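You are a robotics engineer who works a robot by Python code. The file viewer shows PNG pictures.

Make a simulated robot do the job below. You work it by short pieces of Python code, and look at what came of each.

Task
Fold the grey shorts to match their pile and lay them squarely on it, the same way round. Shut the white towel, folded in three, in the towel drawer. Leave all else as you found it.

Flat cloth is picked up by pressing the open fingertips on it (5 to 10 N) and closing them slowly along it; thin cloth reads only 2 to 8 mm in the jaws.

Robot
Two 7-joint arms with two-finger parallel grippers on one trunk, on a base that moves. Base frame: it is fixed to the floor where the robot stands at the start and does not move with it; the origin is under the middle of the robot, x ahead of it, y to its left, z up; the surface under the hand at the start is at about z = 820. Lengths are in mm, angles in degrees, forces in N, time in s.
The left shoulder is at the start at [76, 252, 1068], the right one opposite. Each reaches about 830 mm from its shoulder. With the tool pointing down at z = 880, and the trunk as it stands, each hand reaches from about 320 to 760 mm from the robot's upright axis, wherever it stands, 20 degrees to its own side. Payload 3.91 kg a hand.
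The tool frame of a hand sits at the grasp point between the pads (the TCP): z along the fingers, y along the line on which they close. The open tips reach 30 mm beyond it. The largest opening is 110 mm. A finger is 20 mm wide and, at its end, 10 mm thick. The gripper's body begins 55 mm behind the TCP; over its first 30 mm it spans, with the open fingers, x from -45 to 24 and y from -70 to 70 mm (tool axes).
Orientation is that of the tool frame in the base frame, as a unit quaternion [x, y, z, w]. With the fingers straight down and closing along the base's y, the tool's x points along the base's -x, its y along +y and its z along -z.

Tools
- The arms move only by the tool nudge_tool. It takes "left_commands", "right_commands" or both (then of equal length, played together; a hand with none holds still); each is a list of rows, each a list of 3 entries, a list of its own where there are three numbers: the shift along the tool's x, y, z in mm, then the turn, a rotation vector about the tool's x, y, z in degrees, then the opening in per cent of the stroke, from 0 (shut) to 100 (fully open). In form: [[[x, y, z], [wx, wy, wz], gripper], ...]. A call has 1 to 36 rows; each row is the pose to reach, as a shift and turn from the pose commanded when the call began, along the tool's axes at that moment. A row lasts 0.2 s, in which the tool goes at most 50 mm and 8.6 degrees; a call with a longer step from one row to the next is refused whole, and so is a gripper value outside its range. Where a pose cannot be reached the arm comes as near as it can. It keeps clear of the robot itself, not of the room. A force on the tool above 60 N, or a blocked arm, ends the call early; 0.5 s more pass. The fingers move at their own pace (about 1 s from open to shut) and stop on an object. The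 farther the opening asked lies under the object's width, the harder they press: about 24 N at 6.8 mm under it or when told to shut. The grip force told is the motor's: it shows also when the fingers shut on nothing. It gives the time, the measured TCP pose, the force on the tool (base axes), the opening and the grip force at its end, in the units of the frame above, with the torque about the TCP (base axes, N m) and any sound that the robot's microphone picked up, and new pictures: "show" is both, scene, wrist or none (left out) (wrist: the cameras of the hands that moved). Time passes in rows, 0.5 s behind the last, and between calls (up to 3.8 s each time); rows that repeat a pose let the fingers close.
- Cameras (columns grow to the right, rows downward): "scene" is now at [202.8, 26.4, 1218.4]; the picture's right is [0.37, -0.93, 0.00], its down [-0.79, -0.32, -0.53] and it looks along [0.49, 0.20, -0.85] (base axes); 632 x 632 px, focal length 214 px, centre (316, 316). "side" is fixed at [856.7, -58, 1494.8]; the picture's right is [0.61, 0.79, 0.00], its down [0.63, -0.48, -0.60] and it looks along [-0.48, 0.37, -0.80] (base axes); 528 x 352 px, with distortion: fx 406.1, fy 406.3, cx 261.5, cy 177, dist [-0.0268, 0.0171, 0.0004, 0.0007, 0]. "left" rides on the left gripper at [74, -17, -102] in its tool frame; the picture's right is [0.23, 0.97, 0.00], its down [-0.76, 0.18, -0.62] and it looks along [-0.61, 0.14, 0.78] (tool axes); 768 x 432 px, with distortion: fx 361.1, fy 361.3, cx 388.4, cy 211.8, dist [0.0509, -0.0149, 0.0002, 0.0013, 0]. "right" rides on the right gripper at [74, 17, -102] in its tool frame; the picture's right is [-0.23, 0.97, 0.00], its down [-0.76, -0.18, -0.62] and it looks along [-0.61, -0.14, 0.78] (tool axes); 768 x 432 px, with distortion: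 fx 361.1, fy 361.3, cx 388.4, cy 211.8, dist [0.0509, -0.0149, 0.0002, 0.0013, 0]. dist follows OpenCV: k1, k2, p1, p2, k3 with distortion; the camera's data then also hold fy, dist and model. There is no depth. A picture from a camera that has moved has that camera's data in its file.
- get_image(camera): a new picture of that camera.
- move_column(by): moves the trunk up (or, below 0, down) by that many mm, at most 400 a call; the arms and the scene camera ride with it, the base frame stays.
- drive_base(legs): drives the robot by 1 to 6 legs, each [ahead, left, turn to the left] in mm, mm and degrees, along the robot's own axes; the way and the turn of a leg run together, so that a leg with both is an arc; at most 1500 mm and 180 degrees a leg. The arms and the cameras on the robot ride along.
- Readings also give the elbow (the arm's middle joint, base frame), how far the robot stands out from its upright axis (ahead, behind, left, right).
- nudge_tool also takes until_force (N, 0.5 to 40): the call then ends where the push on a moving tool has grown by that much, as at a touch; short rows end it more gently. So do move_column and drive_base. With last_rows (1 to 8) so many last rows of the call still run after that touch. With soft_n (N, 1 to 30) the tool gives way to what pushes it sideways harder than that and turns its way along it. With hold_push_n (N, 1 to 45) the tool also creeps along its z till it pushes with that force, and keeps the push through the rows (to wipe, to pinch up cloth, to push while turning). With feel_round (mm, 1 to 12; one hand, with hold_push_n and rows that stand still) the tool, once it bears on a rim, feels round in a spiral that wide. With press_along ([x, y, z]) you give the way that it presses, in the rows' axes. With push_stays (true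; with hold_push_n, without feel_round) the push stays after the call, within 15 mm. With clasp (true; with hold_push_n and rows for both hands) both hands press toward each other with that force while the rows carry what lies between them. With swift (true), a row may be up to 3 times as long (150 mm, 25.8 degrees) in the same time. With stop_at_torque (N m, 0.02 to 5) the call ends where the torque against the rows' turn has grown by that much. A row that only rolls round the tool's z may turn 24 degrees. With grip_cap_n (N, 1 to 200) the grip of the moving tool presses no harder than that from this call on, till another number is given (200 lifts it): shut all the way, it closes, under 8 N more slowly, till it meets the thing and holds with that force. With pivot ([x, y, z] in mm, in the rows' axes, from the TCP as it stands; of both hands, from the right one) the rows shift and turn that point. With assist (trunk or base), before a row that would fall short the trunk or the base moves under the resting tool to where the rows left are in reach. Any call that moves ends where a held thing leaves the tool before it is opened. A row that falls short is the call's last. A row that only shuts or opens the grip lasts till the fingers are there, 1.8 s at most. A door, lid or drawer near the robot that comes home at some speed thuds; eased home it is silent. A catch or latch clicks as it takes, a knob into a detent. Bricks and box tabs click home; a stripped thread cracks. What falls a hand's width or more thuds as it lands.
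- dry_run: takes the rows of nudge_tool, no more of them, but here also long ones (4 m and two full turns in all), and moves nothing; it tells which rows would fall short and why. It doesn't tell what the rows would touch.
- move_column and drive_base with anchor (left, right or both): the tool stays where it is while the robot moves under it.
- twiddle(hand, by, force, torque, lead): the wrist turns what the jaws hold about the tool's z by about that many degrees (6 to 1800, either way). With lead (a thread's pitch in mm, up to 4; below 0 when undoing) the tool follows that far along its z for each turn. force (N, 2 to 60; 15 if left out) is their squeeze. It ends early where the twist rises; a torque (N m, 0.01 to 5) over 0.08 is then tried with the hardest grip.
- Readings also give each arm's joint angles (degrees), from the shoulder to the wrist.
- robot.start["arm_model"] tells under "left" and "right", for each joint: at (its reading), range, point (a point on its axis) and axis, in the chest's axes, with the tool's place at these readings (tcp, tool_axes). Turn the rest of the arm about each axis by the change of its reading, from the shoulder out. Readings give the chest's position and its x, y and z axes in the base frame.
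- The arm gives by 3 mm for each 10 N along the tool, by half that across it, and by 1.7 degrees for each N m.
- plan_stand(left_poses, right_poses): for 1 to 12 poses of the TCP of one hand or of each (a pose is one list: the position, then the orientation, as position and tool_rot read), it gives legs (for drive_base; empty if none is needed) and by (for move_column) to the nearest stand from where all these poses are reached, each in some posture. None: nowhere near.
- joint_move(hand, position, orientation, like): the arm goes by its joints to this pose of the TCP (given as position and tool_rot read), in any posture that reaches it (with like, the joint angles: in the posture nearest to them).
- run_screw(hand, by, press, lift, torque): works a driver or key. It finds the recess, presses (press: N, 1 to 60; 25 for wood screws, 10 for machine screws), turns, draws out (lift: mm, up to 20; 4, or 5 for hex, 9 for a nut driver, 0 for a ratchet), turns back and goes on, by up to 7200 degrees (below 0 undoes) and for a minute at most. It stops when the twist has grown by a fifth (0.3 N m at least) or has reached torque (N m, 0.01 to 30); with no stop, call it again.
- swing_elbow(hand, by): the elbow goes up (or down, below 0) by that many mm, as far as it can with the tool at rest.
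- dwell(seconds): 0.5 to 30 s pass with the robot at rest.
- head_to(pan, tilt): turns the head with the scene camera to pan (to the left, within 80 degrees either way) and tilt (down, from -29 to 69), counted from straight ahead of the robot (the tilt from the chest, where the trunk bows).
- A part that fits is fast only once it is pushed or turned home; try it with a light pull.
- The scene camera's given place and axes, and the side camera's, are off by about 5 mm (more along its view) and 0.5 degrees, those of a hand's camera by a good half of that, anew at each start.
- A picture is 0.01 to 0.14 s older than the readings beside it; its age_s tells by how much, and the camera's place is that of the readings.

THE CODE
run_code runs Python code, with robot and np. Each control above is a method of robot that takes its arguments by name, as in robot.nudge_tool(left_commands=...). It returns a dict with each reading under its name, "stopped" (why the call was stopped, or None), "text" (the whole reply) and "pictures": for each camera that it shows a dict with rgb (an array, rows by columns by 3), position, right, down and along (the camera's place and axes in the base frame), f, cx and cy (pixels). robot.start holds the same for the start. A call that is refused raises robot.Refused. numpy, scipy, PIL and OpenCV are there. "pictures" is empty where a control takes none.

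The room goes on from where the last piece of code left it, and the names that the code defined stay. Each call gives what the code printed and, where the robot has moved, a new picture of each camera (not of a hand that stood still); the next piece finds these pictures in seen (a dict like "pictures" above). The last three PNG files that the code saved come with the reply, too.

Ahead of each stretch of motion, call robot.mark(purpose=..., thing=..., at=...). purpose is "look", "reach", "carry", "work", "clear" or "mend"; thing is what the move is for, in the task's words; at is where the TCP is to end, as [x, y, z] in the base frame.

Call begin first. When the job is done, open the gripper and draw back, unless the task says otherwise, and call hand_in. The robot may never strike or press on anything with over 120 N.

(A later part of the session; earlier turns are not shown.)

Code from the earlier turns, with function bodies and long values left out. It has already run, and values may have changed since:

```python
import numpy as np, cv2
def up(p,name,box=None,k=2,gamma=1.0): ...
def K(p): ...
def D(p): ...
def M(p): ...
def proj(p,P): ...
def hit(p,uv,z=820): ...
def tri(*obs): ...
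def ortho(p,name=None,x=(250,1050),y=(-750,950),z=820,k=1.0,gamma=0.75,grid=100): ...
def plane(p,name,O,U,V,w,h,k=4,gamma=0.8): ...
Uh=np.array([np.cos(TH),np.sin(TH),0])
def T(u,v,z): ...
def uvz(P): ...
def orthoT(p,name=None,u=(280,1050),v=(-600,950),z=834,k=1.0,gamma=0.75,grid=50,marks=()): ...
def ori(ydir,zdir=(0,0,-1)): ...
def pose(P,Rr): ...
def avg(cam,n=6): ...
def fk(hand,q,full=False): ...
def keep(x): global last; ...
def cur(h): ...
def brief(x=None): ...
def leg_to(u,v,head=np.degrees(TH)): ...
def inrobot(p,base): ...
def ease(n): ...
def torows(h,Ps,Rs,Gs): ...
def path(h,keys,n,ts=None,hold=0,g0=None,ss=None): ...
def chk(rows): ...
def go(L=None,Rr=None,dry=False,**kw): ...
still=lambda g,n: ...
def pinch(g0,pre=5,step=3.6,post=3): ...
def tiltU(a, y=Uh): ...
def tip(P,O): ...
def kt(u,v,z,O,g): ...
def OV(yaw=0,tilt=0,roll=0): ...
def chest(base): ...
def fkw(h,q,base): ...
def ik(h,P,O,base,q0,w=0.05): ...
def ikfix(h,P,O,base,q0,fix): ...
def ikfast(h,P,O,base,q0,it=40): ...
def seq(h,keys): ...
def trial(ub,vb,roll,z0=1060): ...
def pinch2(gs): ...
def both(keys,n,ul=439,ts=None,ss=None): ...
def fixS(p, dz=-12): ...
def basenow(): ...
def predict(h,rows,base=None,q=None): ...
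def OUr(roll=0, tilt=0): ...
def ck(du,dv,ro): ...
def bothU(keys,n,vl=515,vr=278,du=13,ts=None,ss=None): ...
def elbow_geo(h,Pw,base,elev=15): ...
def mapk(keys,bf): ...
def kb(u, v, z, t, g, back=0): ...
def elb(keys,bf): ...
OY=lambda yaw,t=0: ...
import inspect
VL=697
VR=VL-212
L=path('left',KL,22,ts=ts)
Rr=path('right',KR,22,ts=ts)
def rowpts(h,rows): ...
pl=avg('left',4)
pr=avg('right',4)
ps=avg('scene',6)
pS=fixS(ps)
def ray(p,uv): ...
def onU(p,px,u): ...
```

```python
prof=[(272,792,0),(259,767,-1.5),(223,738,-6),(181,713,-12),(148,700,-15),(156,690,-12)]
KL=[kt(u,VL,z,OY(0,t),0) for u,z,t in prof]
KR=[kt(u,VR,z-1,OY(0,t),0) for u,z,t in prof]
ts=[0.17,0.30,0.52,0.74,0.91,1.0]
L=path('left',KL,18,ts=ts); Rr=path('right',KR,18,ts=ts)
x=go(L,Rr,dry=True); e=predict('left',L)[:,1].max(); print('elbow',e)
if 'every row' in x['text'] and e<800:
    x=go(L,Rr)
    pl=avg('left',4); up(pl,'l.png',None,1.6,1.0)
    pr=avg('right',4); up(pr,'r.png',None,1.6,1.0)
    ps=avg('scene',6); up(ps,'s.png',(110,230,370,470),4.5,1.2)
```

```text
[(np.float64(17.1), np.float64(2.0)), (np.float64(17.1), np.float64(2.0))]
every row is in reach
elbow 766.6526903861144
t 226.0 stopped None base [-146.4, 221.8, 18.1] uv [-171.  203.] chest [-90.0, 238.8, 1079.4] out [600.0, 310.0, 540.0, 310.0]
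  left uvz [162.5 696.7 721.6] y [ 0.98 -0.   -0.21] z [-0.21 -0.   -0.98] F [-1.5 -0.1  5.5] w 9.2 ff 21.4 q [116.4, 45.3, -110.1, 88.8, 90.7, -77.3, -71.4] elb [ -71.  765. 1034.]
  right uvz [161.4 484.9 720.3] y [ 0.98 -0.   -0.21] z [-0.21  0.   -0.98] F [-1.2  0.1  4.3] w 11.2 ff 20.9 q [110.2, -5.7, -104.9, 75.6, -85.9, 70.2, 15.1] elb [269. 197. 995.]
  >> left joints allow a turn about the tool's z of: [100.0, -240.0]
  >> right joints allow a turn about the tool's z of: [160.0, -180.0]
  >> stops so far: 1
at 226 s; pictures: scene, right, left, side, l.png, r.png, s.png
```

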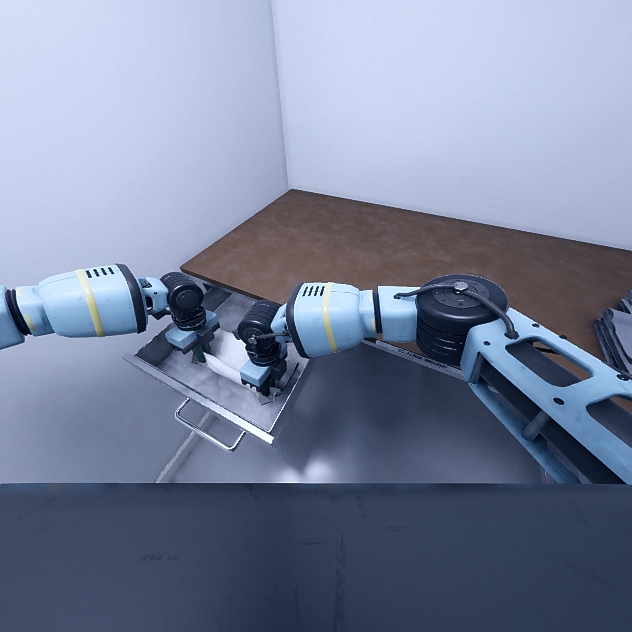

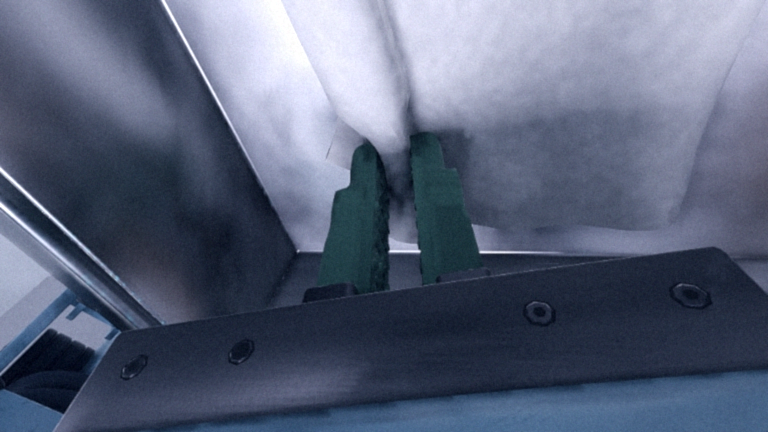

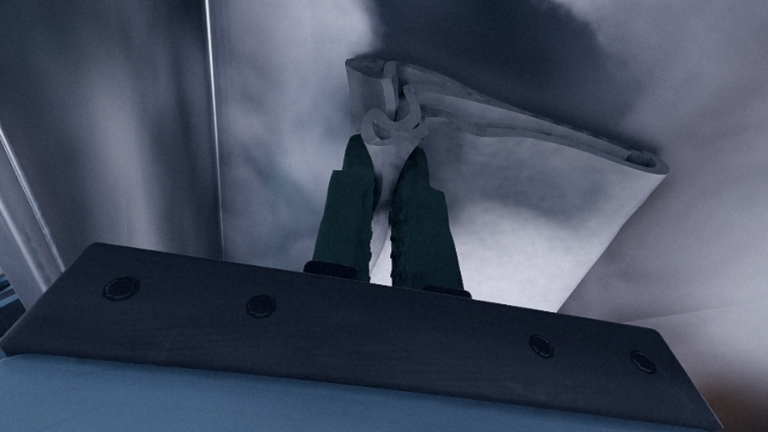

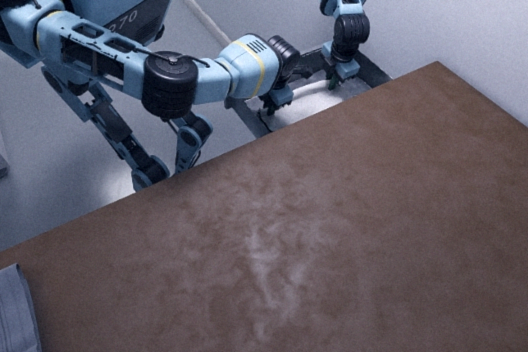

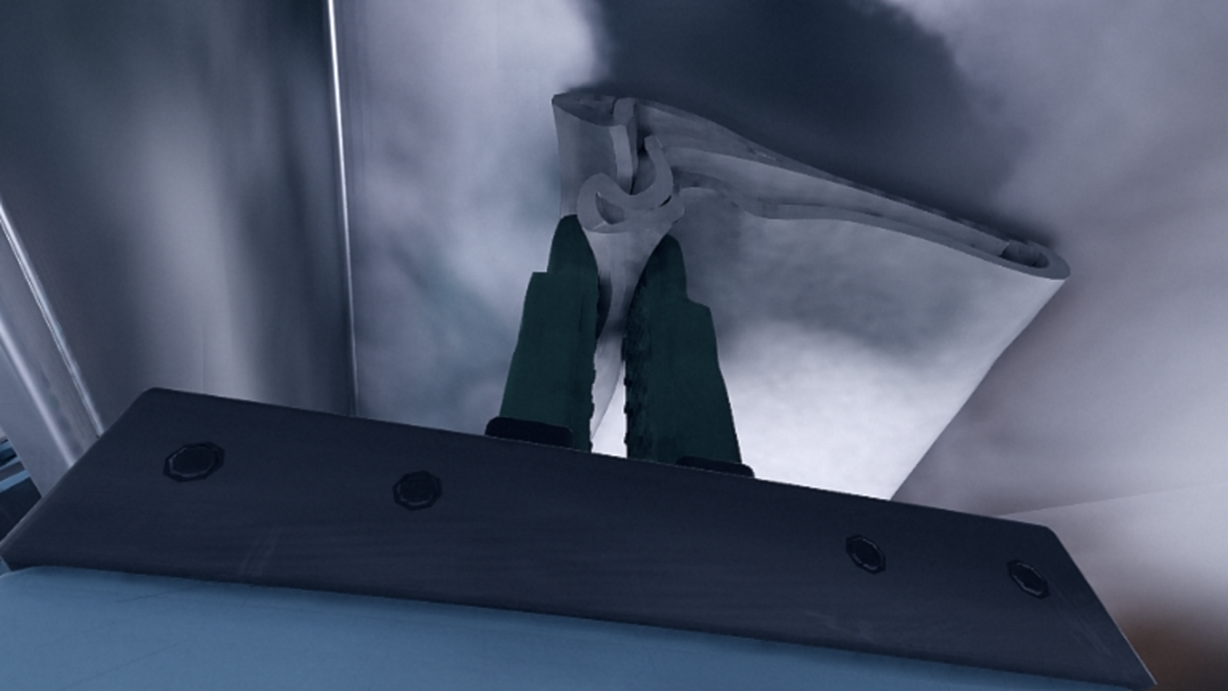

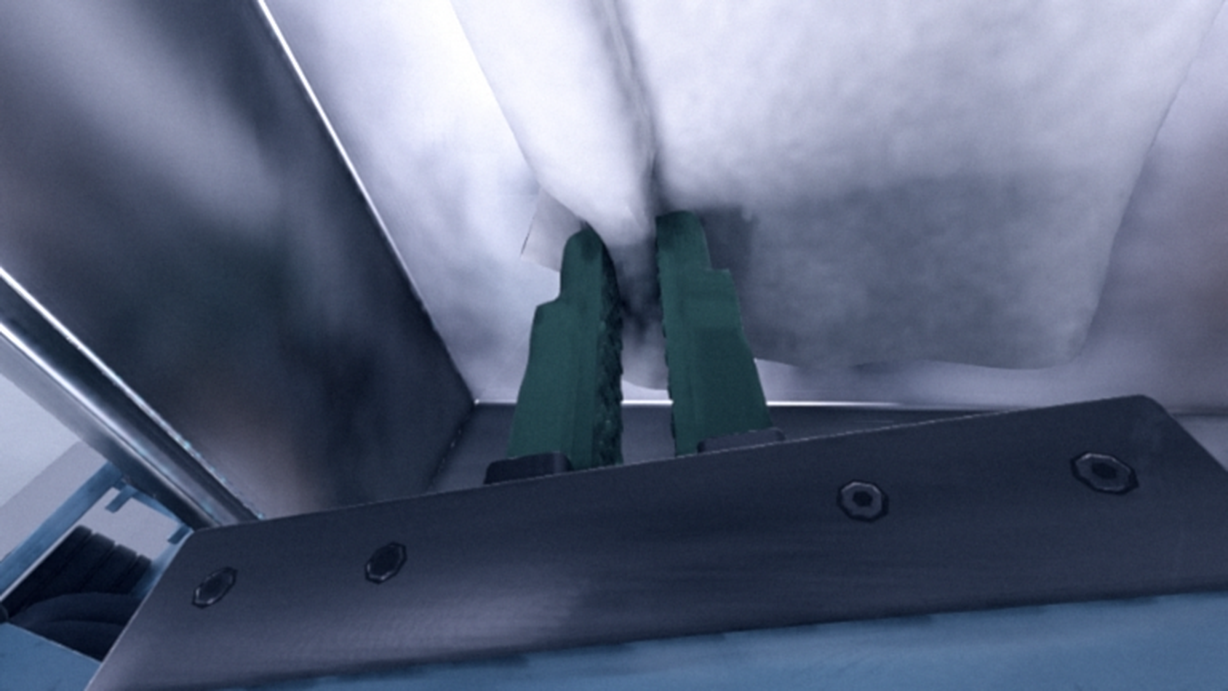

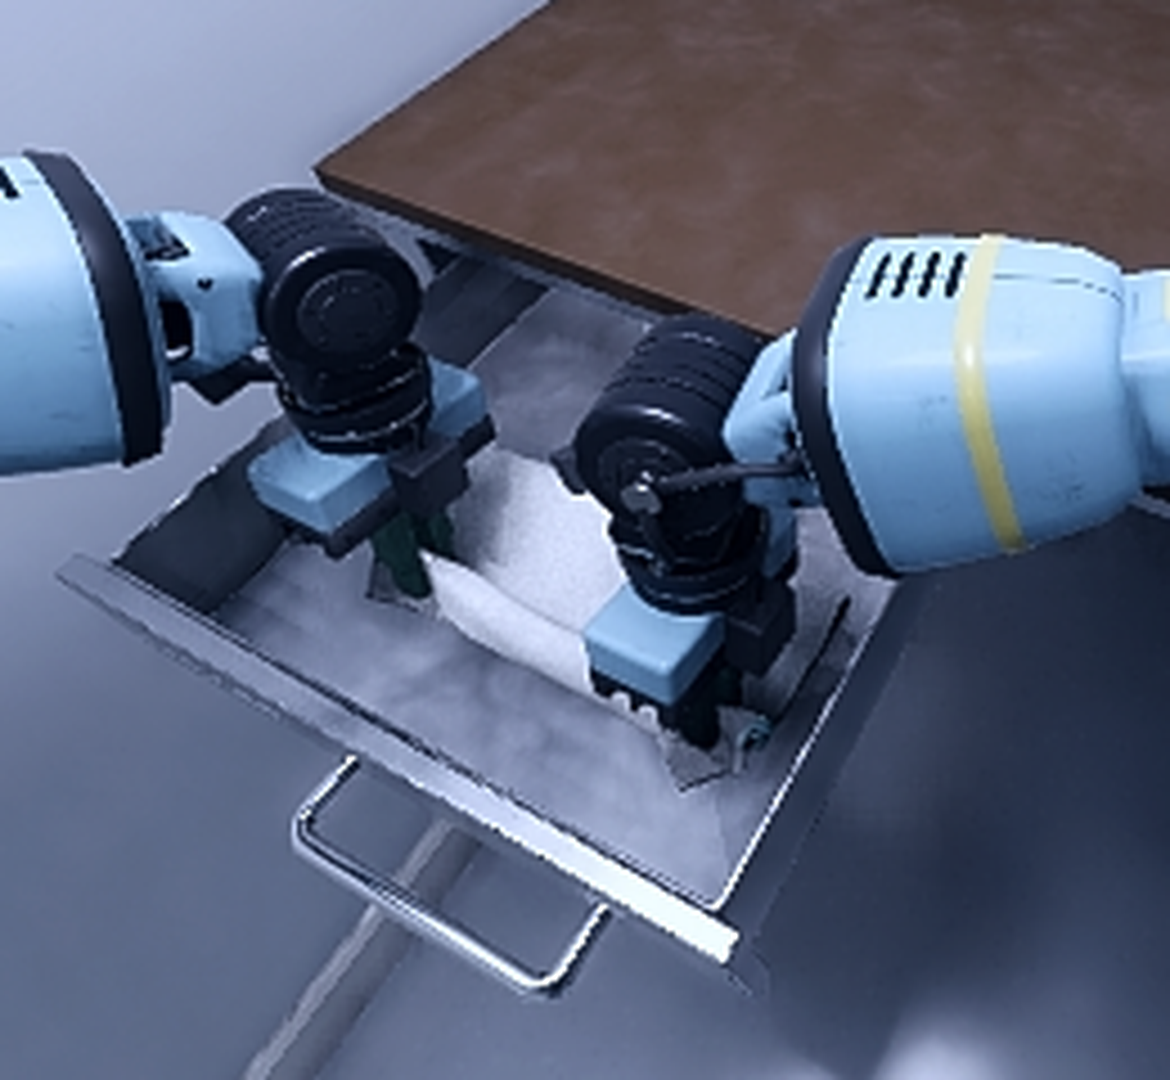

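```python
pl=avg('left',10); up(pl,'l.png',(300,30,500,200),6,0.6)
pr=avg('right',8); up(pr,'r.png',(230,0,500,260),4,1.3)
ps=avg('scene',12); up(ps,'s.png',(175,335,295,415),10,1.0)
```

```text
at 226 s; pictures: l.png, r.png, s.png
```

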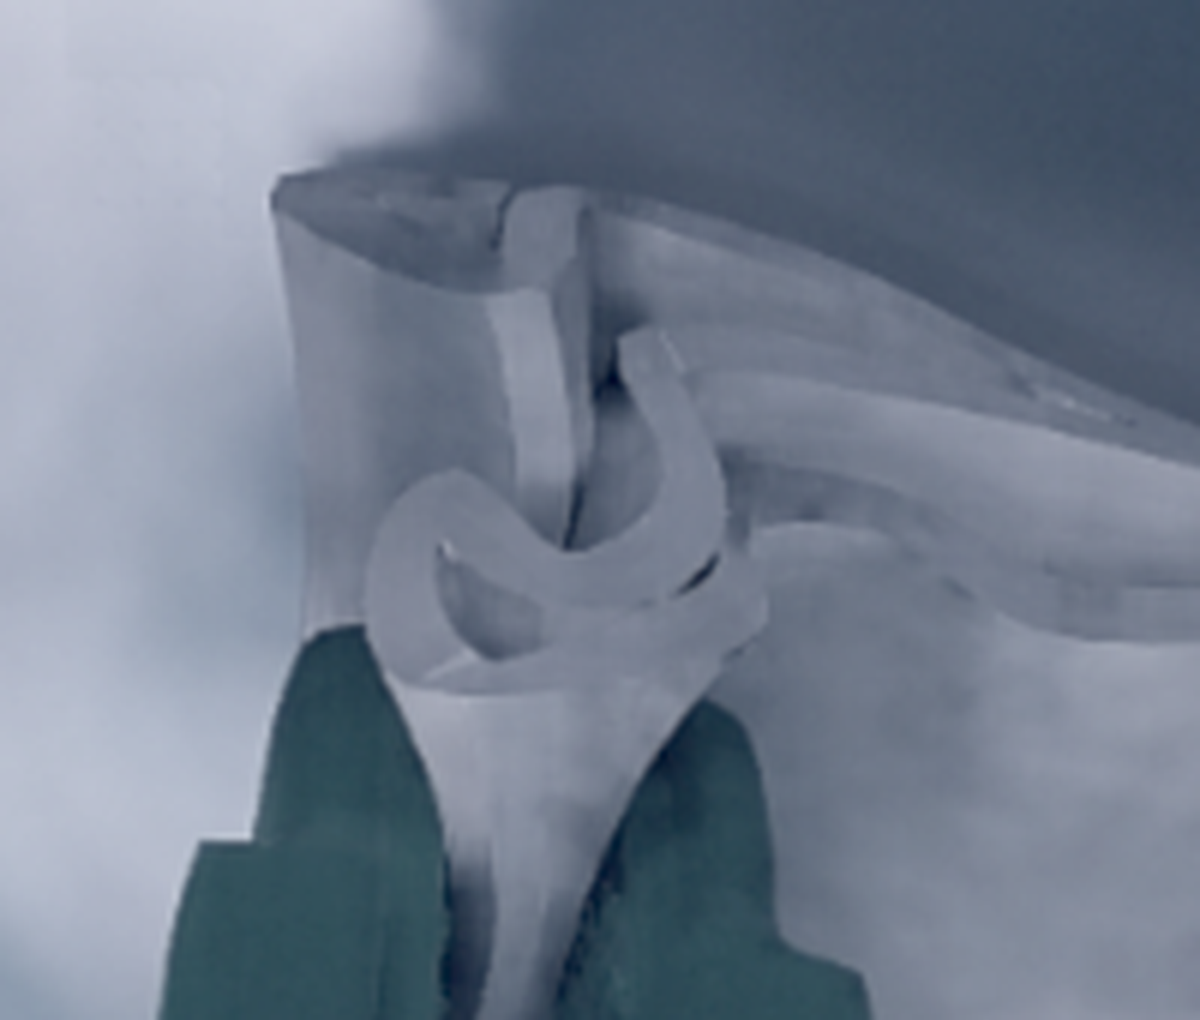

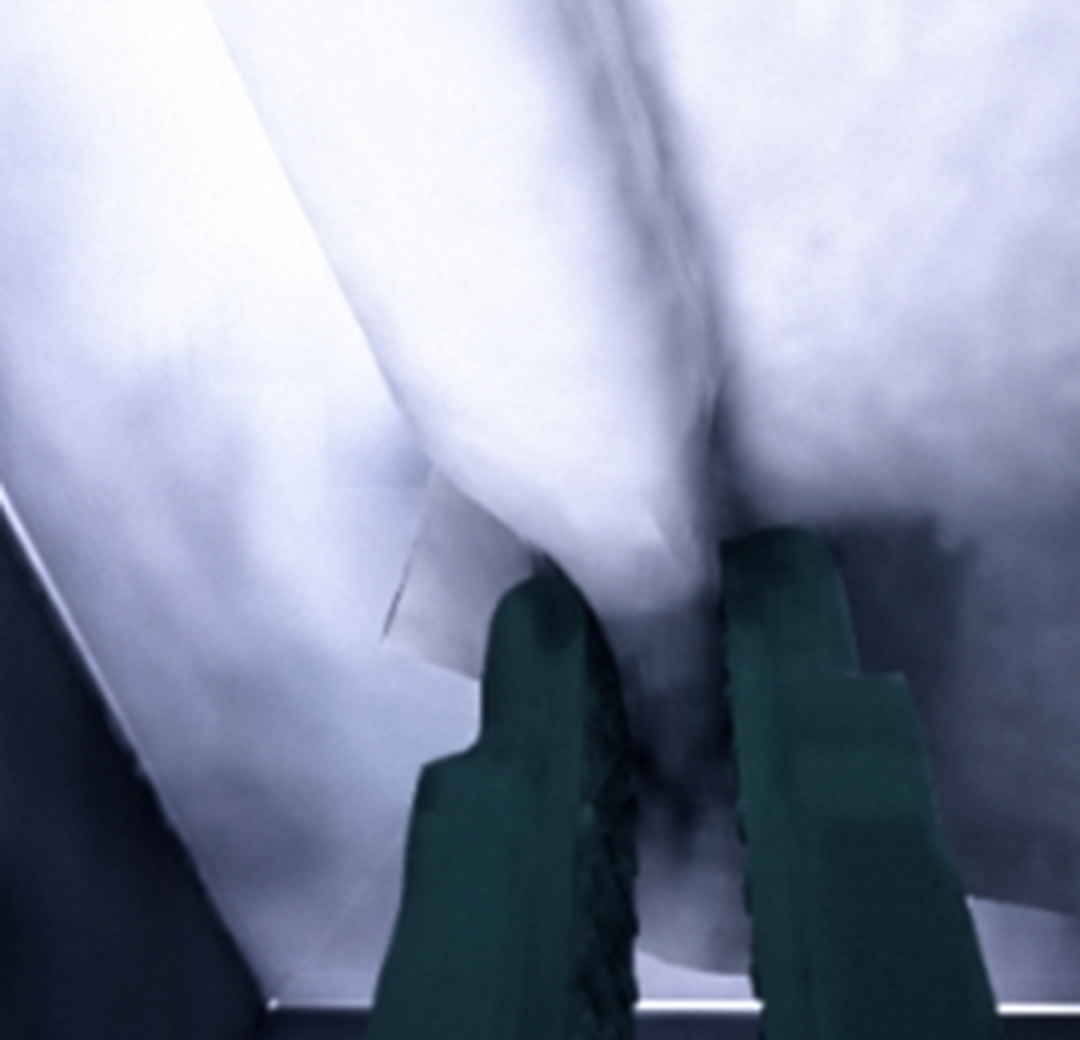

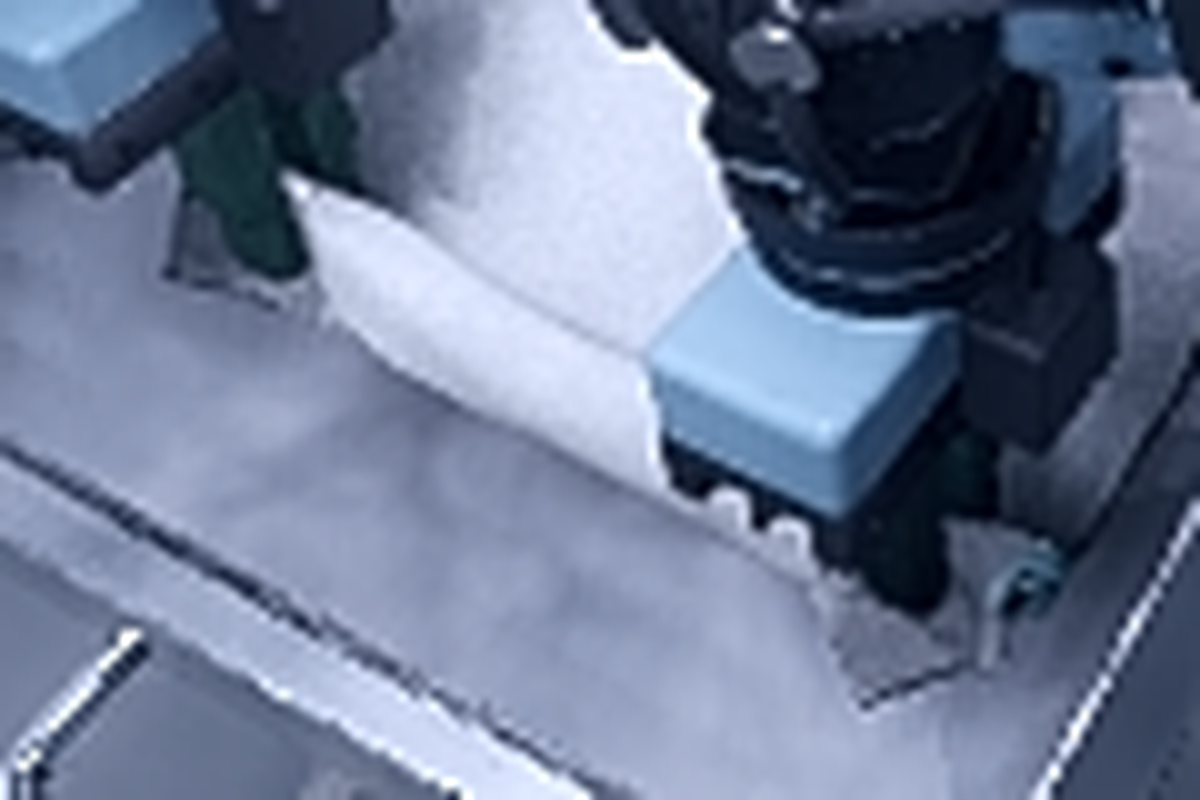

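```python
robot.mark(purpose="mend",thing="white towel",at=list(T(182,697,722)))
prof=[(160,710,-15),(168,727,-18)]
KL=[kt(u,VL,z,OY(0,t),0) for u,z,t in prof]
KR=[kt(u,VR,z-1,OY(0,t),0) for u,z,t in prof]
L=path('left',KL,5); Rr=path('right',KR,5)
x=go(L,Rr,dry=True)
if 'every row' in x['text']:
    x=go(L,Rr)
    pl=avg('left',8); up(pl,'l.png',(250,0,700,300),2.6,0.6)
    pr=avg('right',6); up(pr,'r.png',None,1.6,1.3)
    ps=avg('scene',10); up(ps,'s.png',(165,320,305,420),8.5,1.0)
```

```text
[(np.float64(9.8), np.float64(1.6)), (np.float64(10.0), np.float64(1.5))]
every row is in reach
t 227.5 stopped None base [-146.3, 221.8, 18.1] uv [-171.  203.] chest [-89.4, 239.2, 1079.2] out [640.0, 310.0, 520.0, 310.0]
  left uvz [178.2 697.1 753.2] y [ 0.95  0.   -0.31] z [-0.31  0.   -0.95] F [-0.2 -0.4  0.3] w 9.2 ff 21.4 q [119.5, 40.5, -110.2, 82.8, 96.2, -85.4, -73.8] elb [ -45.  754. 1047.]
  right uvz [178.4 484.7 752.4] y [ 0.95 -0.   -0.31] z [-0.31 -0.   -0.95] F [-0.2  0.3 -1. ] w 11.3 ff 20.6 q [111.2, -3.4, -100.4, 73.5, -79.7, 74.2, 9.4] elb [ 278.  187. 1002.]
  >> left joints allow a turn about the tool's z of: [90.0, -250.0]
  >> right joints allow a turn about the tool's z of: [170.0, -180.0]
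  >> stops so far: 1
at 228 s; pictures: scene, right, left, side, l.png, r.png, s.png
```

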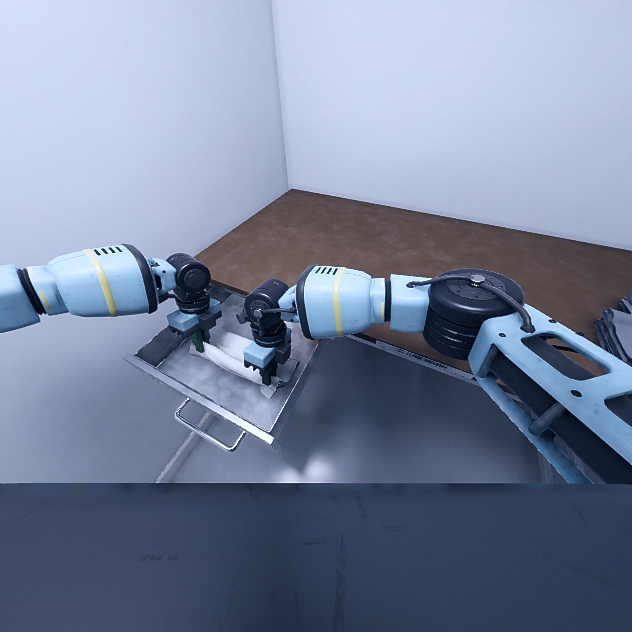

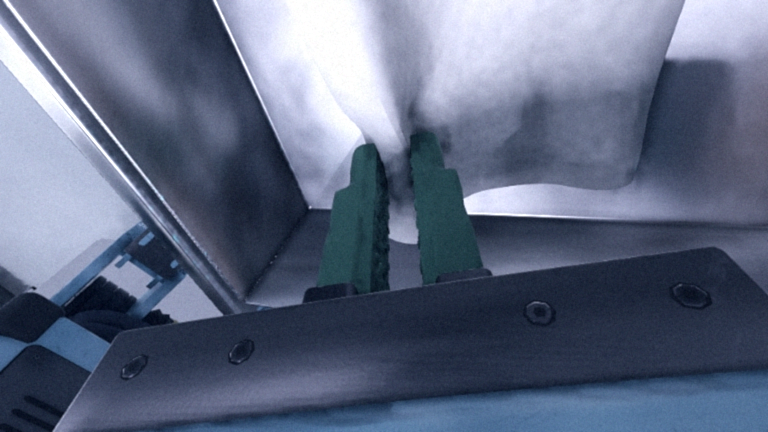

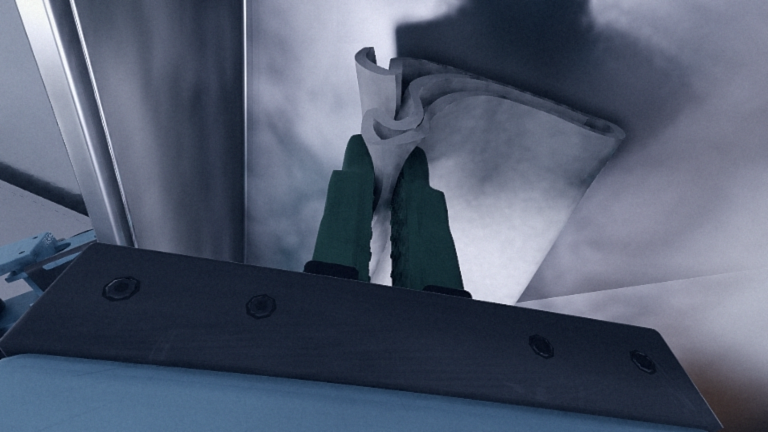

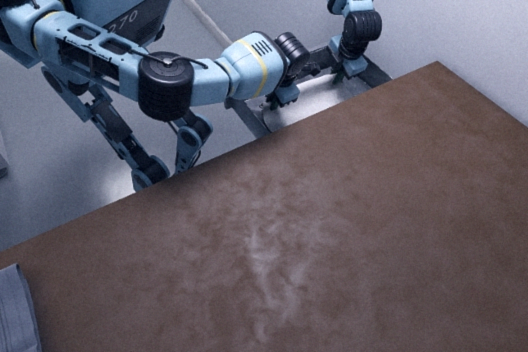

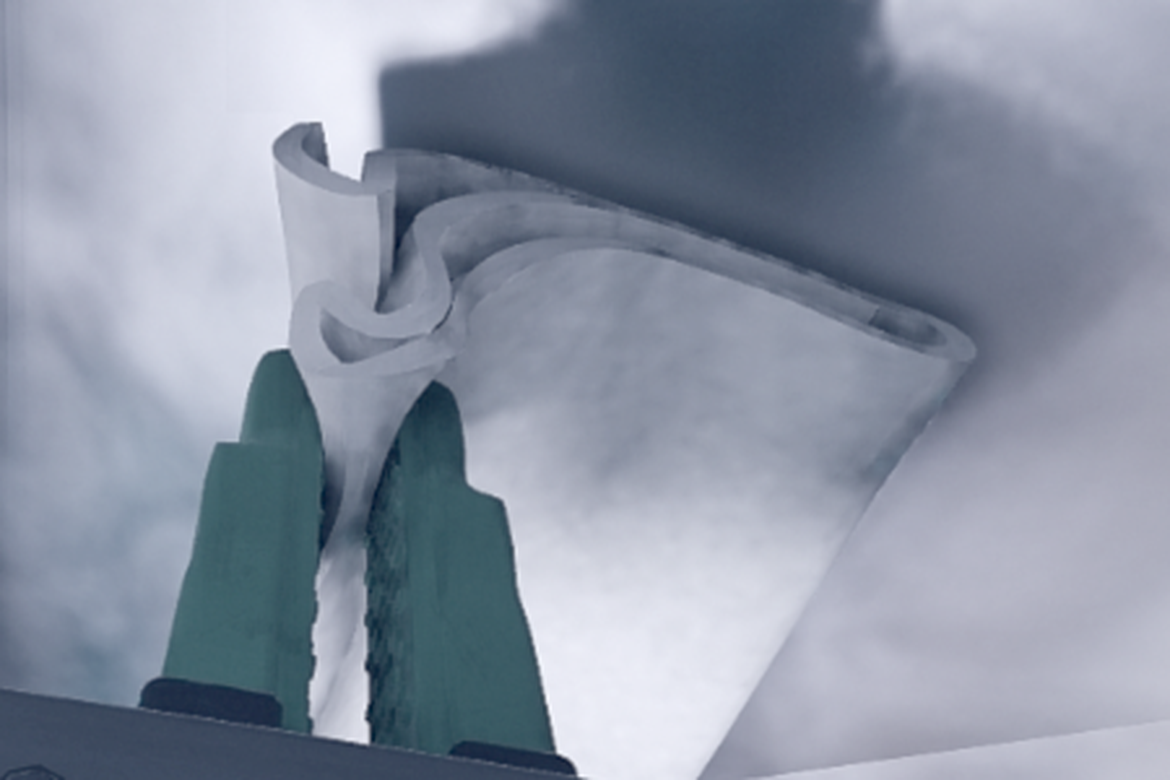

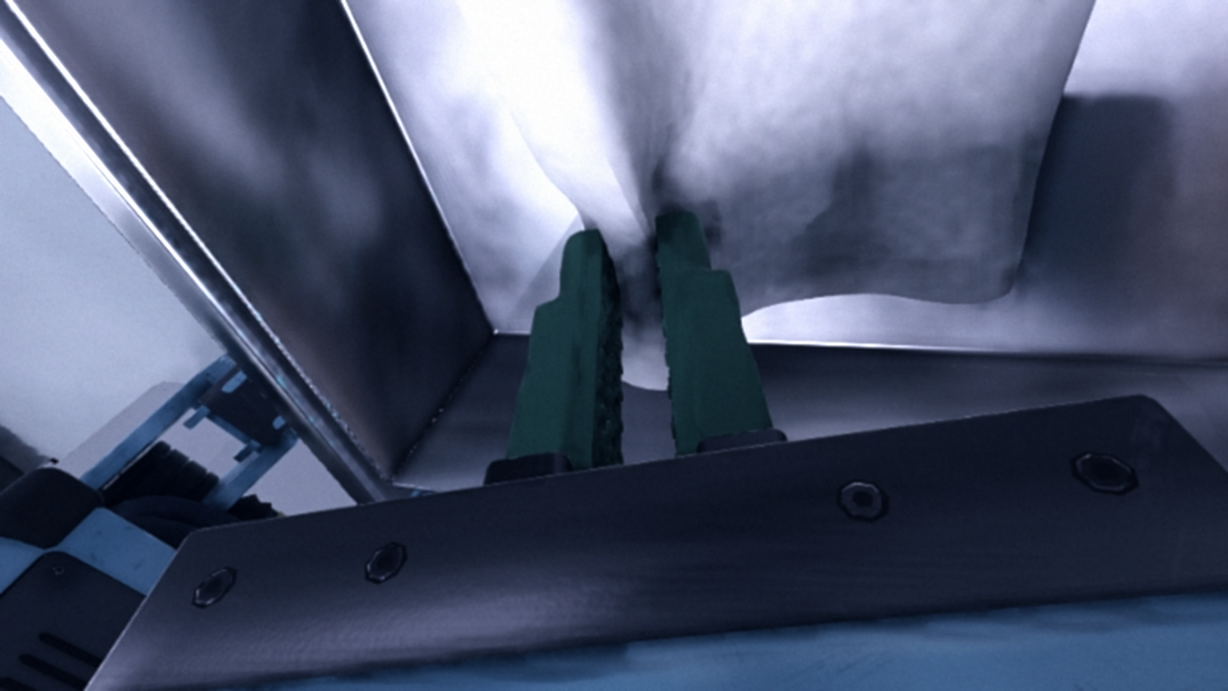

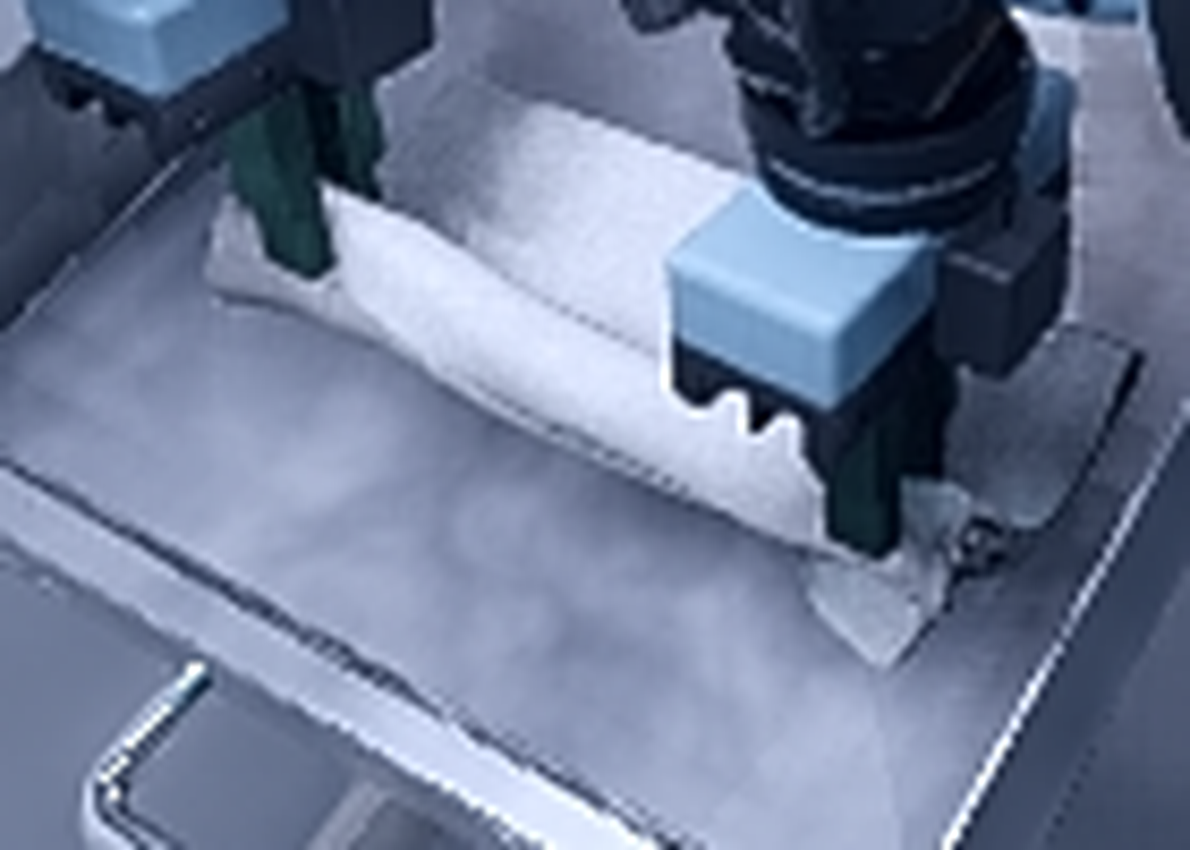

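```python
robot.mark(purpose="mend",thing="white towel",at=list(T(195,697,722)))
prof=[(171,714,-22),(179,704,-22)]
KL=[kt(u,VL,z,OY(0,t),0) for u,z,t in prof]
KR=[kt(u,VR,z-1,OY(0,t),0) for u,z,t in prof]
L=path('left',KL,5); Rr=path('right',KR,5)
x=go(L,Rr,dry=True)
if 'every row' in x['text']:
    x=go(L,Rr)
    pl=avg('left',8); up(pl,'l.png',(250,0,700,300),2.6,0.6)
    pr=avg('right',6); up(pr,'r.png',None,1.6,1.3)
    ps=avg('scene',10); up(ps,'s.png',(165,320,305,420),8.5,1.0)
```

```text
[(np.float64(7.5), np.float64(1.9)), (np.float64(7.7), np.float64(1.9))]
every row is in reach
t 228.8 stopped None base [-146.3, 221.8, 18.1] uv [-171.  203.] chest [-89.5, 239.3, 1079.2] out [660.0, 310.0, 500.0, 310.0]
  left uvz [189.4 696.9 731.8] y [ 0.93 -0.01 -0.38] z [-0.38 -0.   -0.93] F [-0.9 -0.3  1. ] w 9.1 ff 20.2 q [116.4, 35.1, -110.4, 73.8, 97.5, -87.7, -77.6] elb [ -19.  736. 1031.]
  right uvz [189.8 485.  731. ] y [ 0.93  0.   -0.37] z [-0.37  0.   -0.93] F [-0.8 -0.1 -1. ] w 11.2 ff 20.9 q [107.7, -3.5, -99.6, 67.3, -77.7, 74.7, 2.6] elb [273. 186. 983.]
  >> left joints allow a turn about the tool's z of: [90.0, -250.0]
  >> right joints allow a turn about the tool's z of: [180.0, -170.0]
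  >> stops so far: 1
at 229 s; pictures: scene, right, left, side, l.png, r.png, s.png
```

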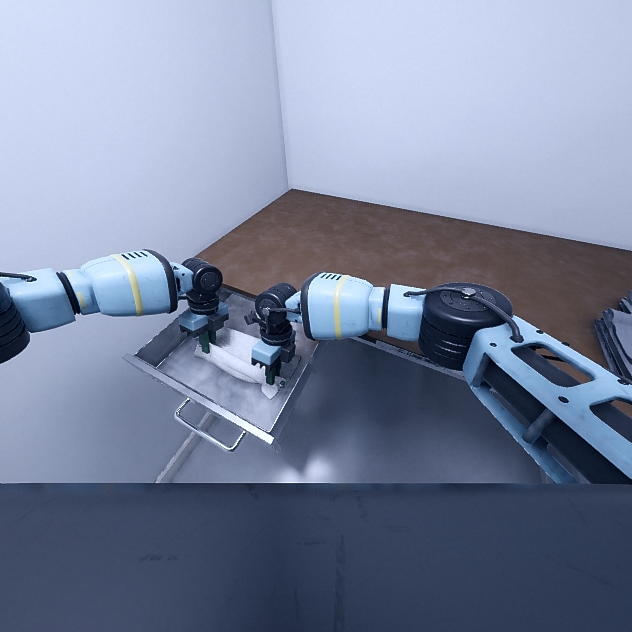

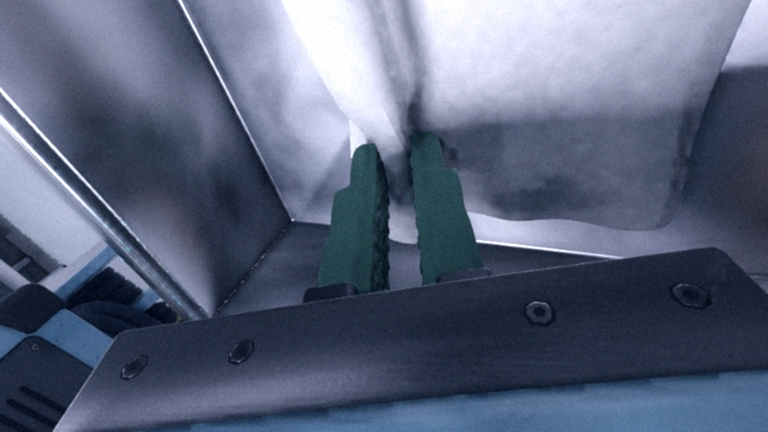

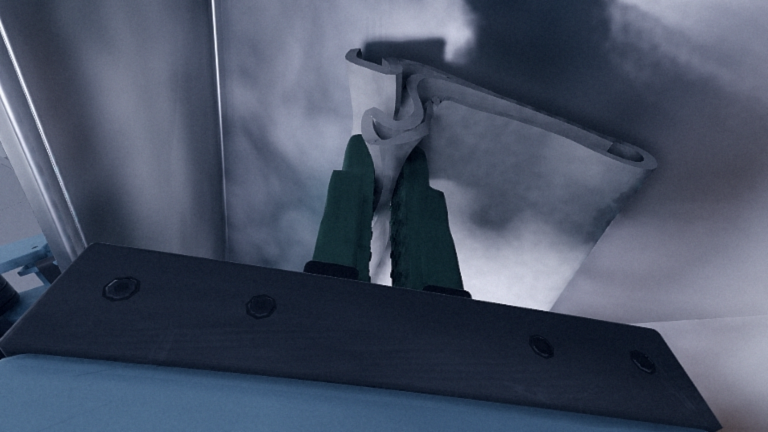

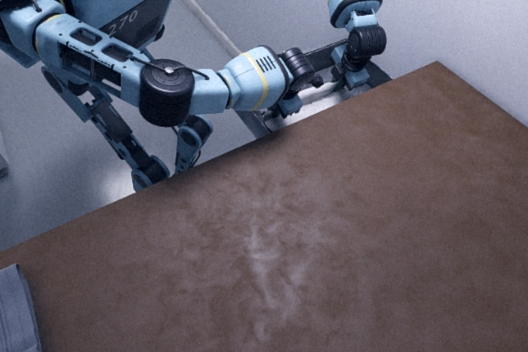

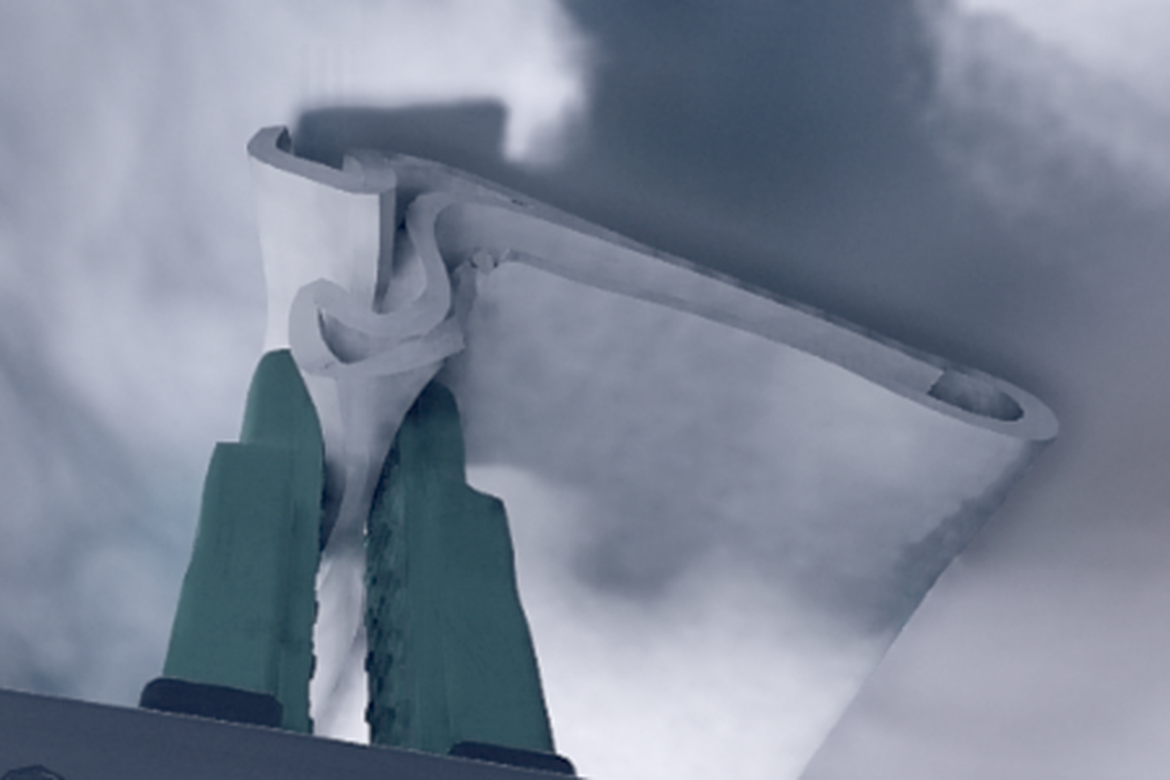

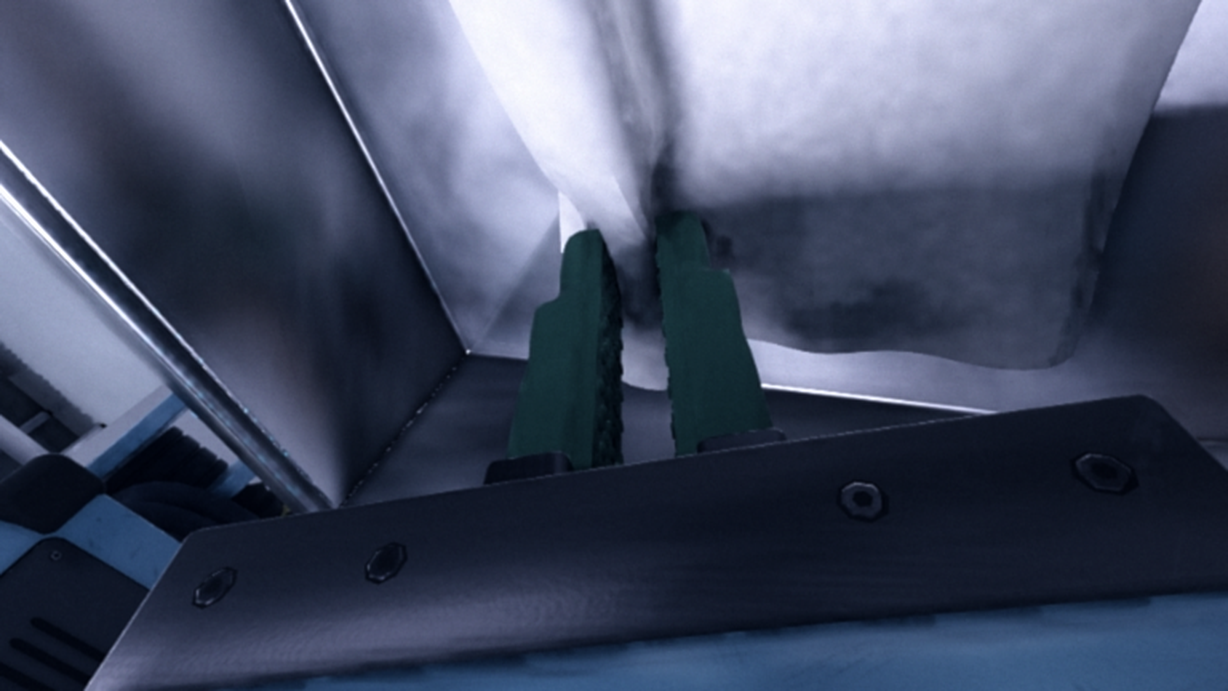

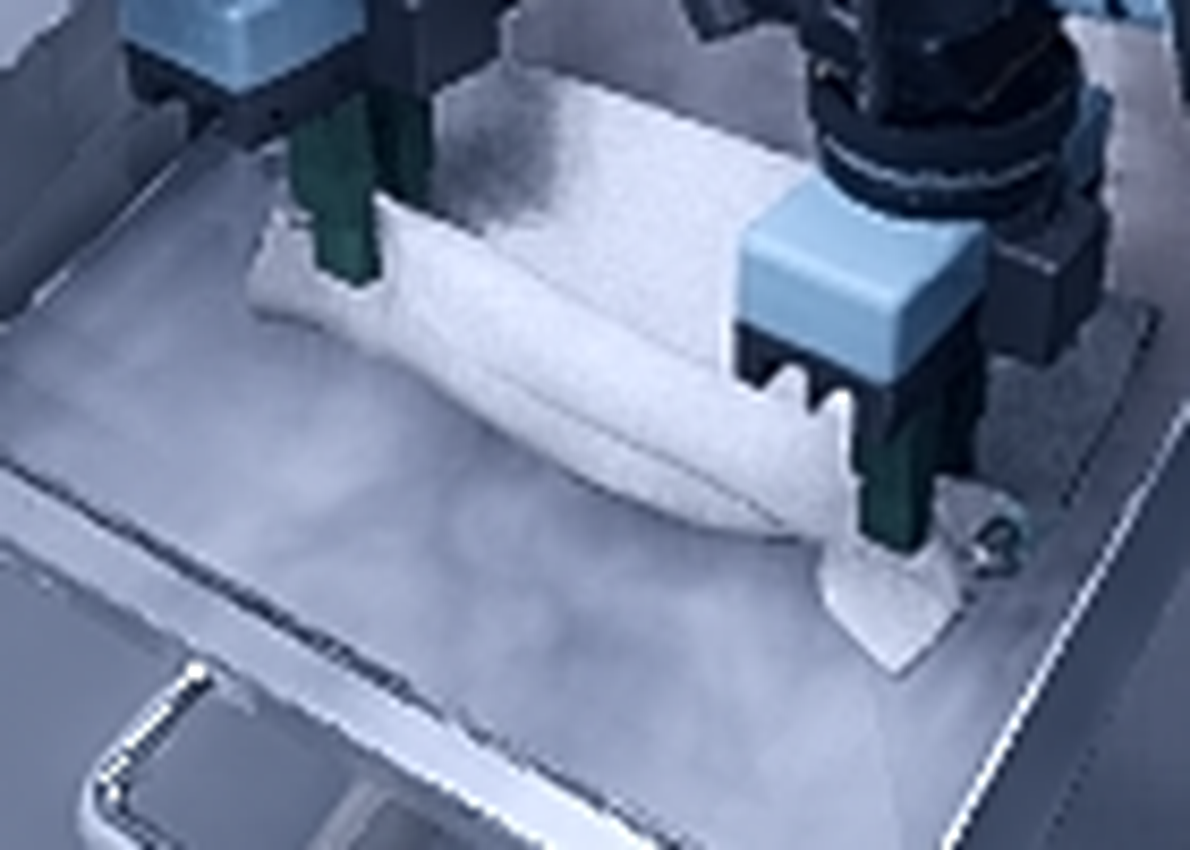

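```python
robot.mark(purpose="carry",thing="white towel",at=list(T(194,697,722)))
KL=[kt(188,VL,699,OY(0,-18),0),kt(194,VL,693,OY(0,-8),0),kt(194,VL,692,OY(0,4),0)]
KR=[kt(187,VR,698,OY(0,-18),0),kt(192,VR,692,OY(0,-9),0),kt(192,VR,691,OY(0,0),0)]
ts=[0.33,0.67,1]
L=path('left',KL,8,ts=ts); Rr=path('right',KR,8,ts=ts)
x=go(L,Rr,dry=True); e=predict('left',L)[:,1].max(); print('elbow',e)
if 'every row' in x['text'] and e<805:
    x=go(L,Rr)
    pl=avg('left',8); up(pl,'l.png',(250,0,700,300),2.6,0.6)
    pr=avg('right',6); up(pr,'r.png',None,1.6,1.3)
    ps=avg('scene',10); up(ps,'s.png',(165,320,305,420),8.5,1.0)
```

```text
[(np.float64(4.1), np.float64(6.0)), (np.float64(3.6), np.float64(4.5))]
every row is in reach
elbow 775.5700959534751
t 230.9 stopped None base [-146.3, 221.8, 18.1] uv [-171.  203.] chest [-89.8, 239.2, 1080.7] out [590.0, 310.0, 560.0, 310.0]
  left uvz [192.2 696.8 722.4] y [1.   0.   0.07] z [ 0.07  0.   -1.  ] F [-0.5  0.   2.2] w 8.8 ff 20.5 q [115.8, 49.6, -109.1, 94.7, 81.7, -62.9, -66.8] elb [ -94.  774. 1036.]
  right uvz [191.5 484.9 722.1] y [1. 0. 0.] z [ 0.  0. -1.] F [0.3 0.1 0.9] w 10.8 ff 19.9 q [114.7, -7.4, -110.2, 77.0, -92.7, 69.7, 20.9] elb [ 268.  206. 1020.]
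  >> left joints allow a turn about the tool's z of: [100.0, -240.0]
  >> right joints allow a turn about the tool's z of: [150.0, -190.0]
  >> stops so far: 1
at 231 s; pictures: scene, right, left, side, l.png, r.png, s.png
```

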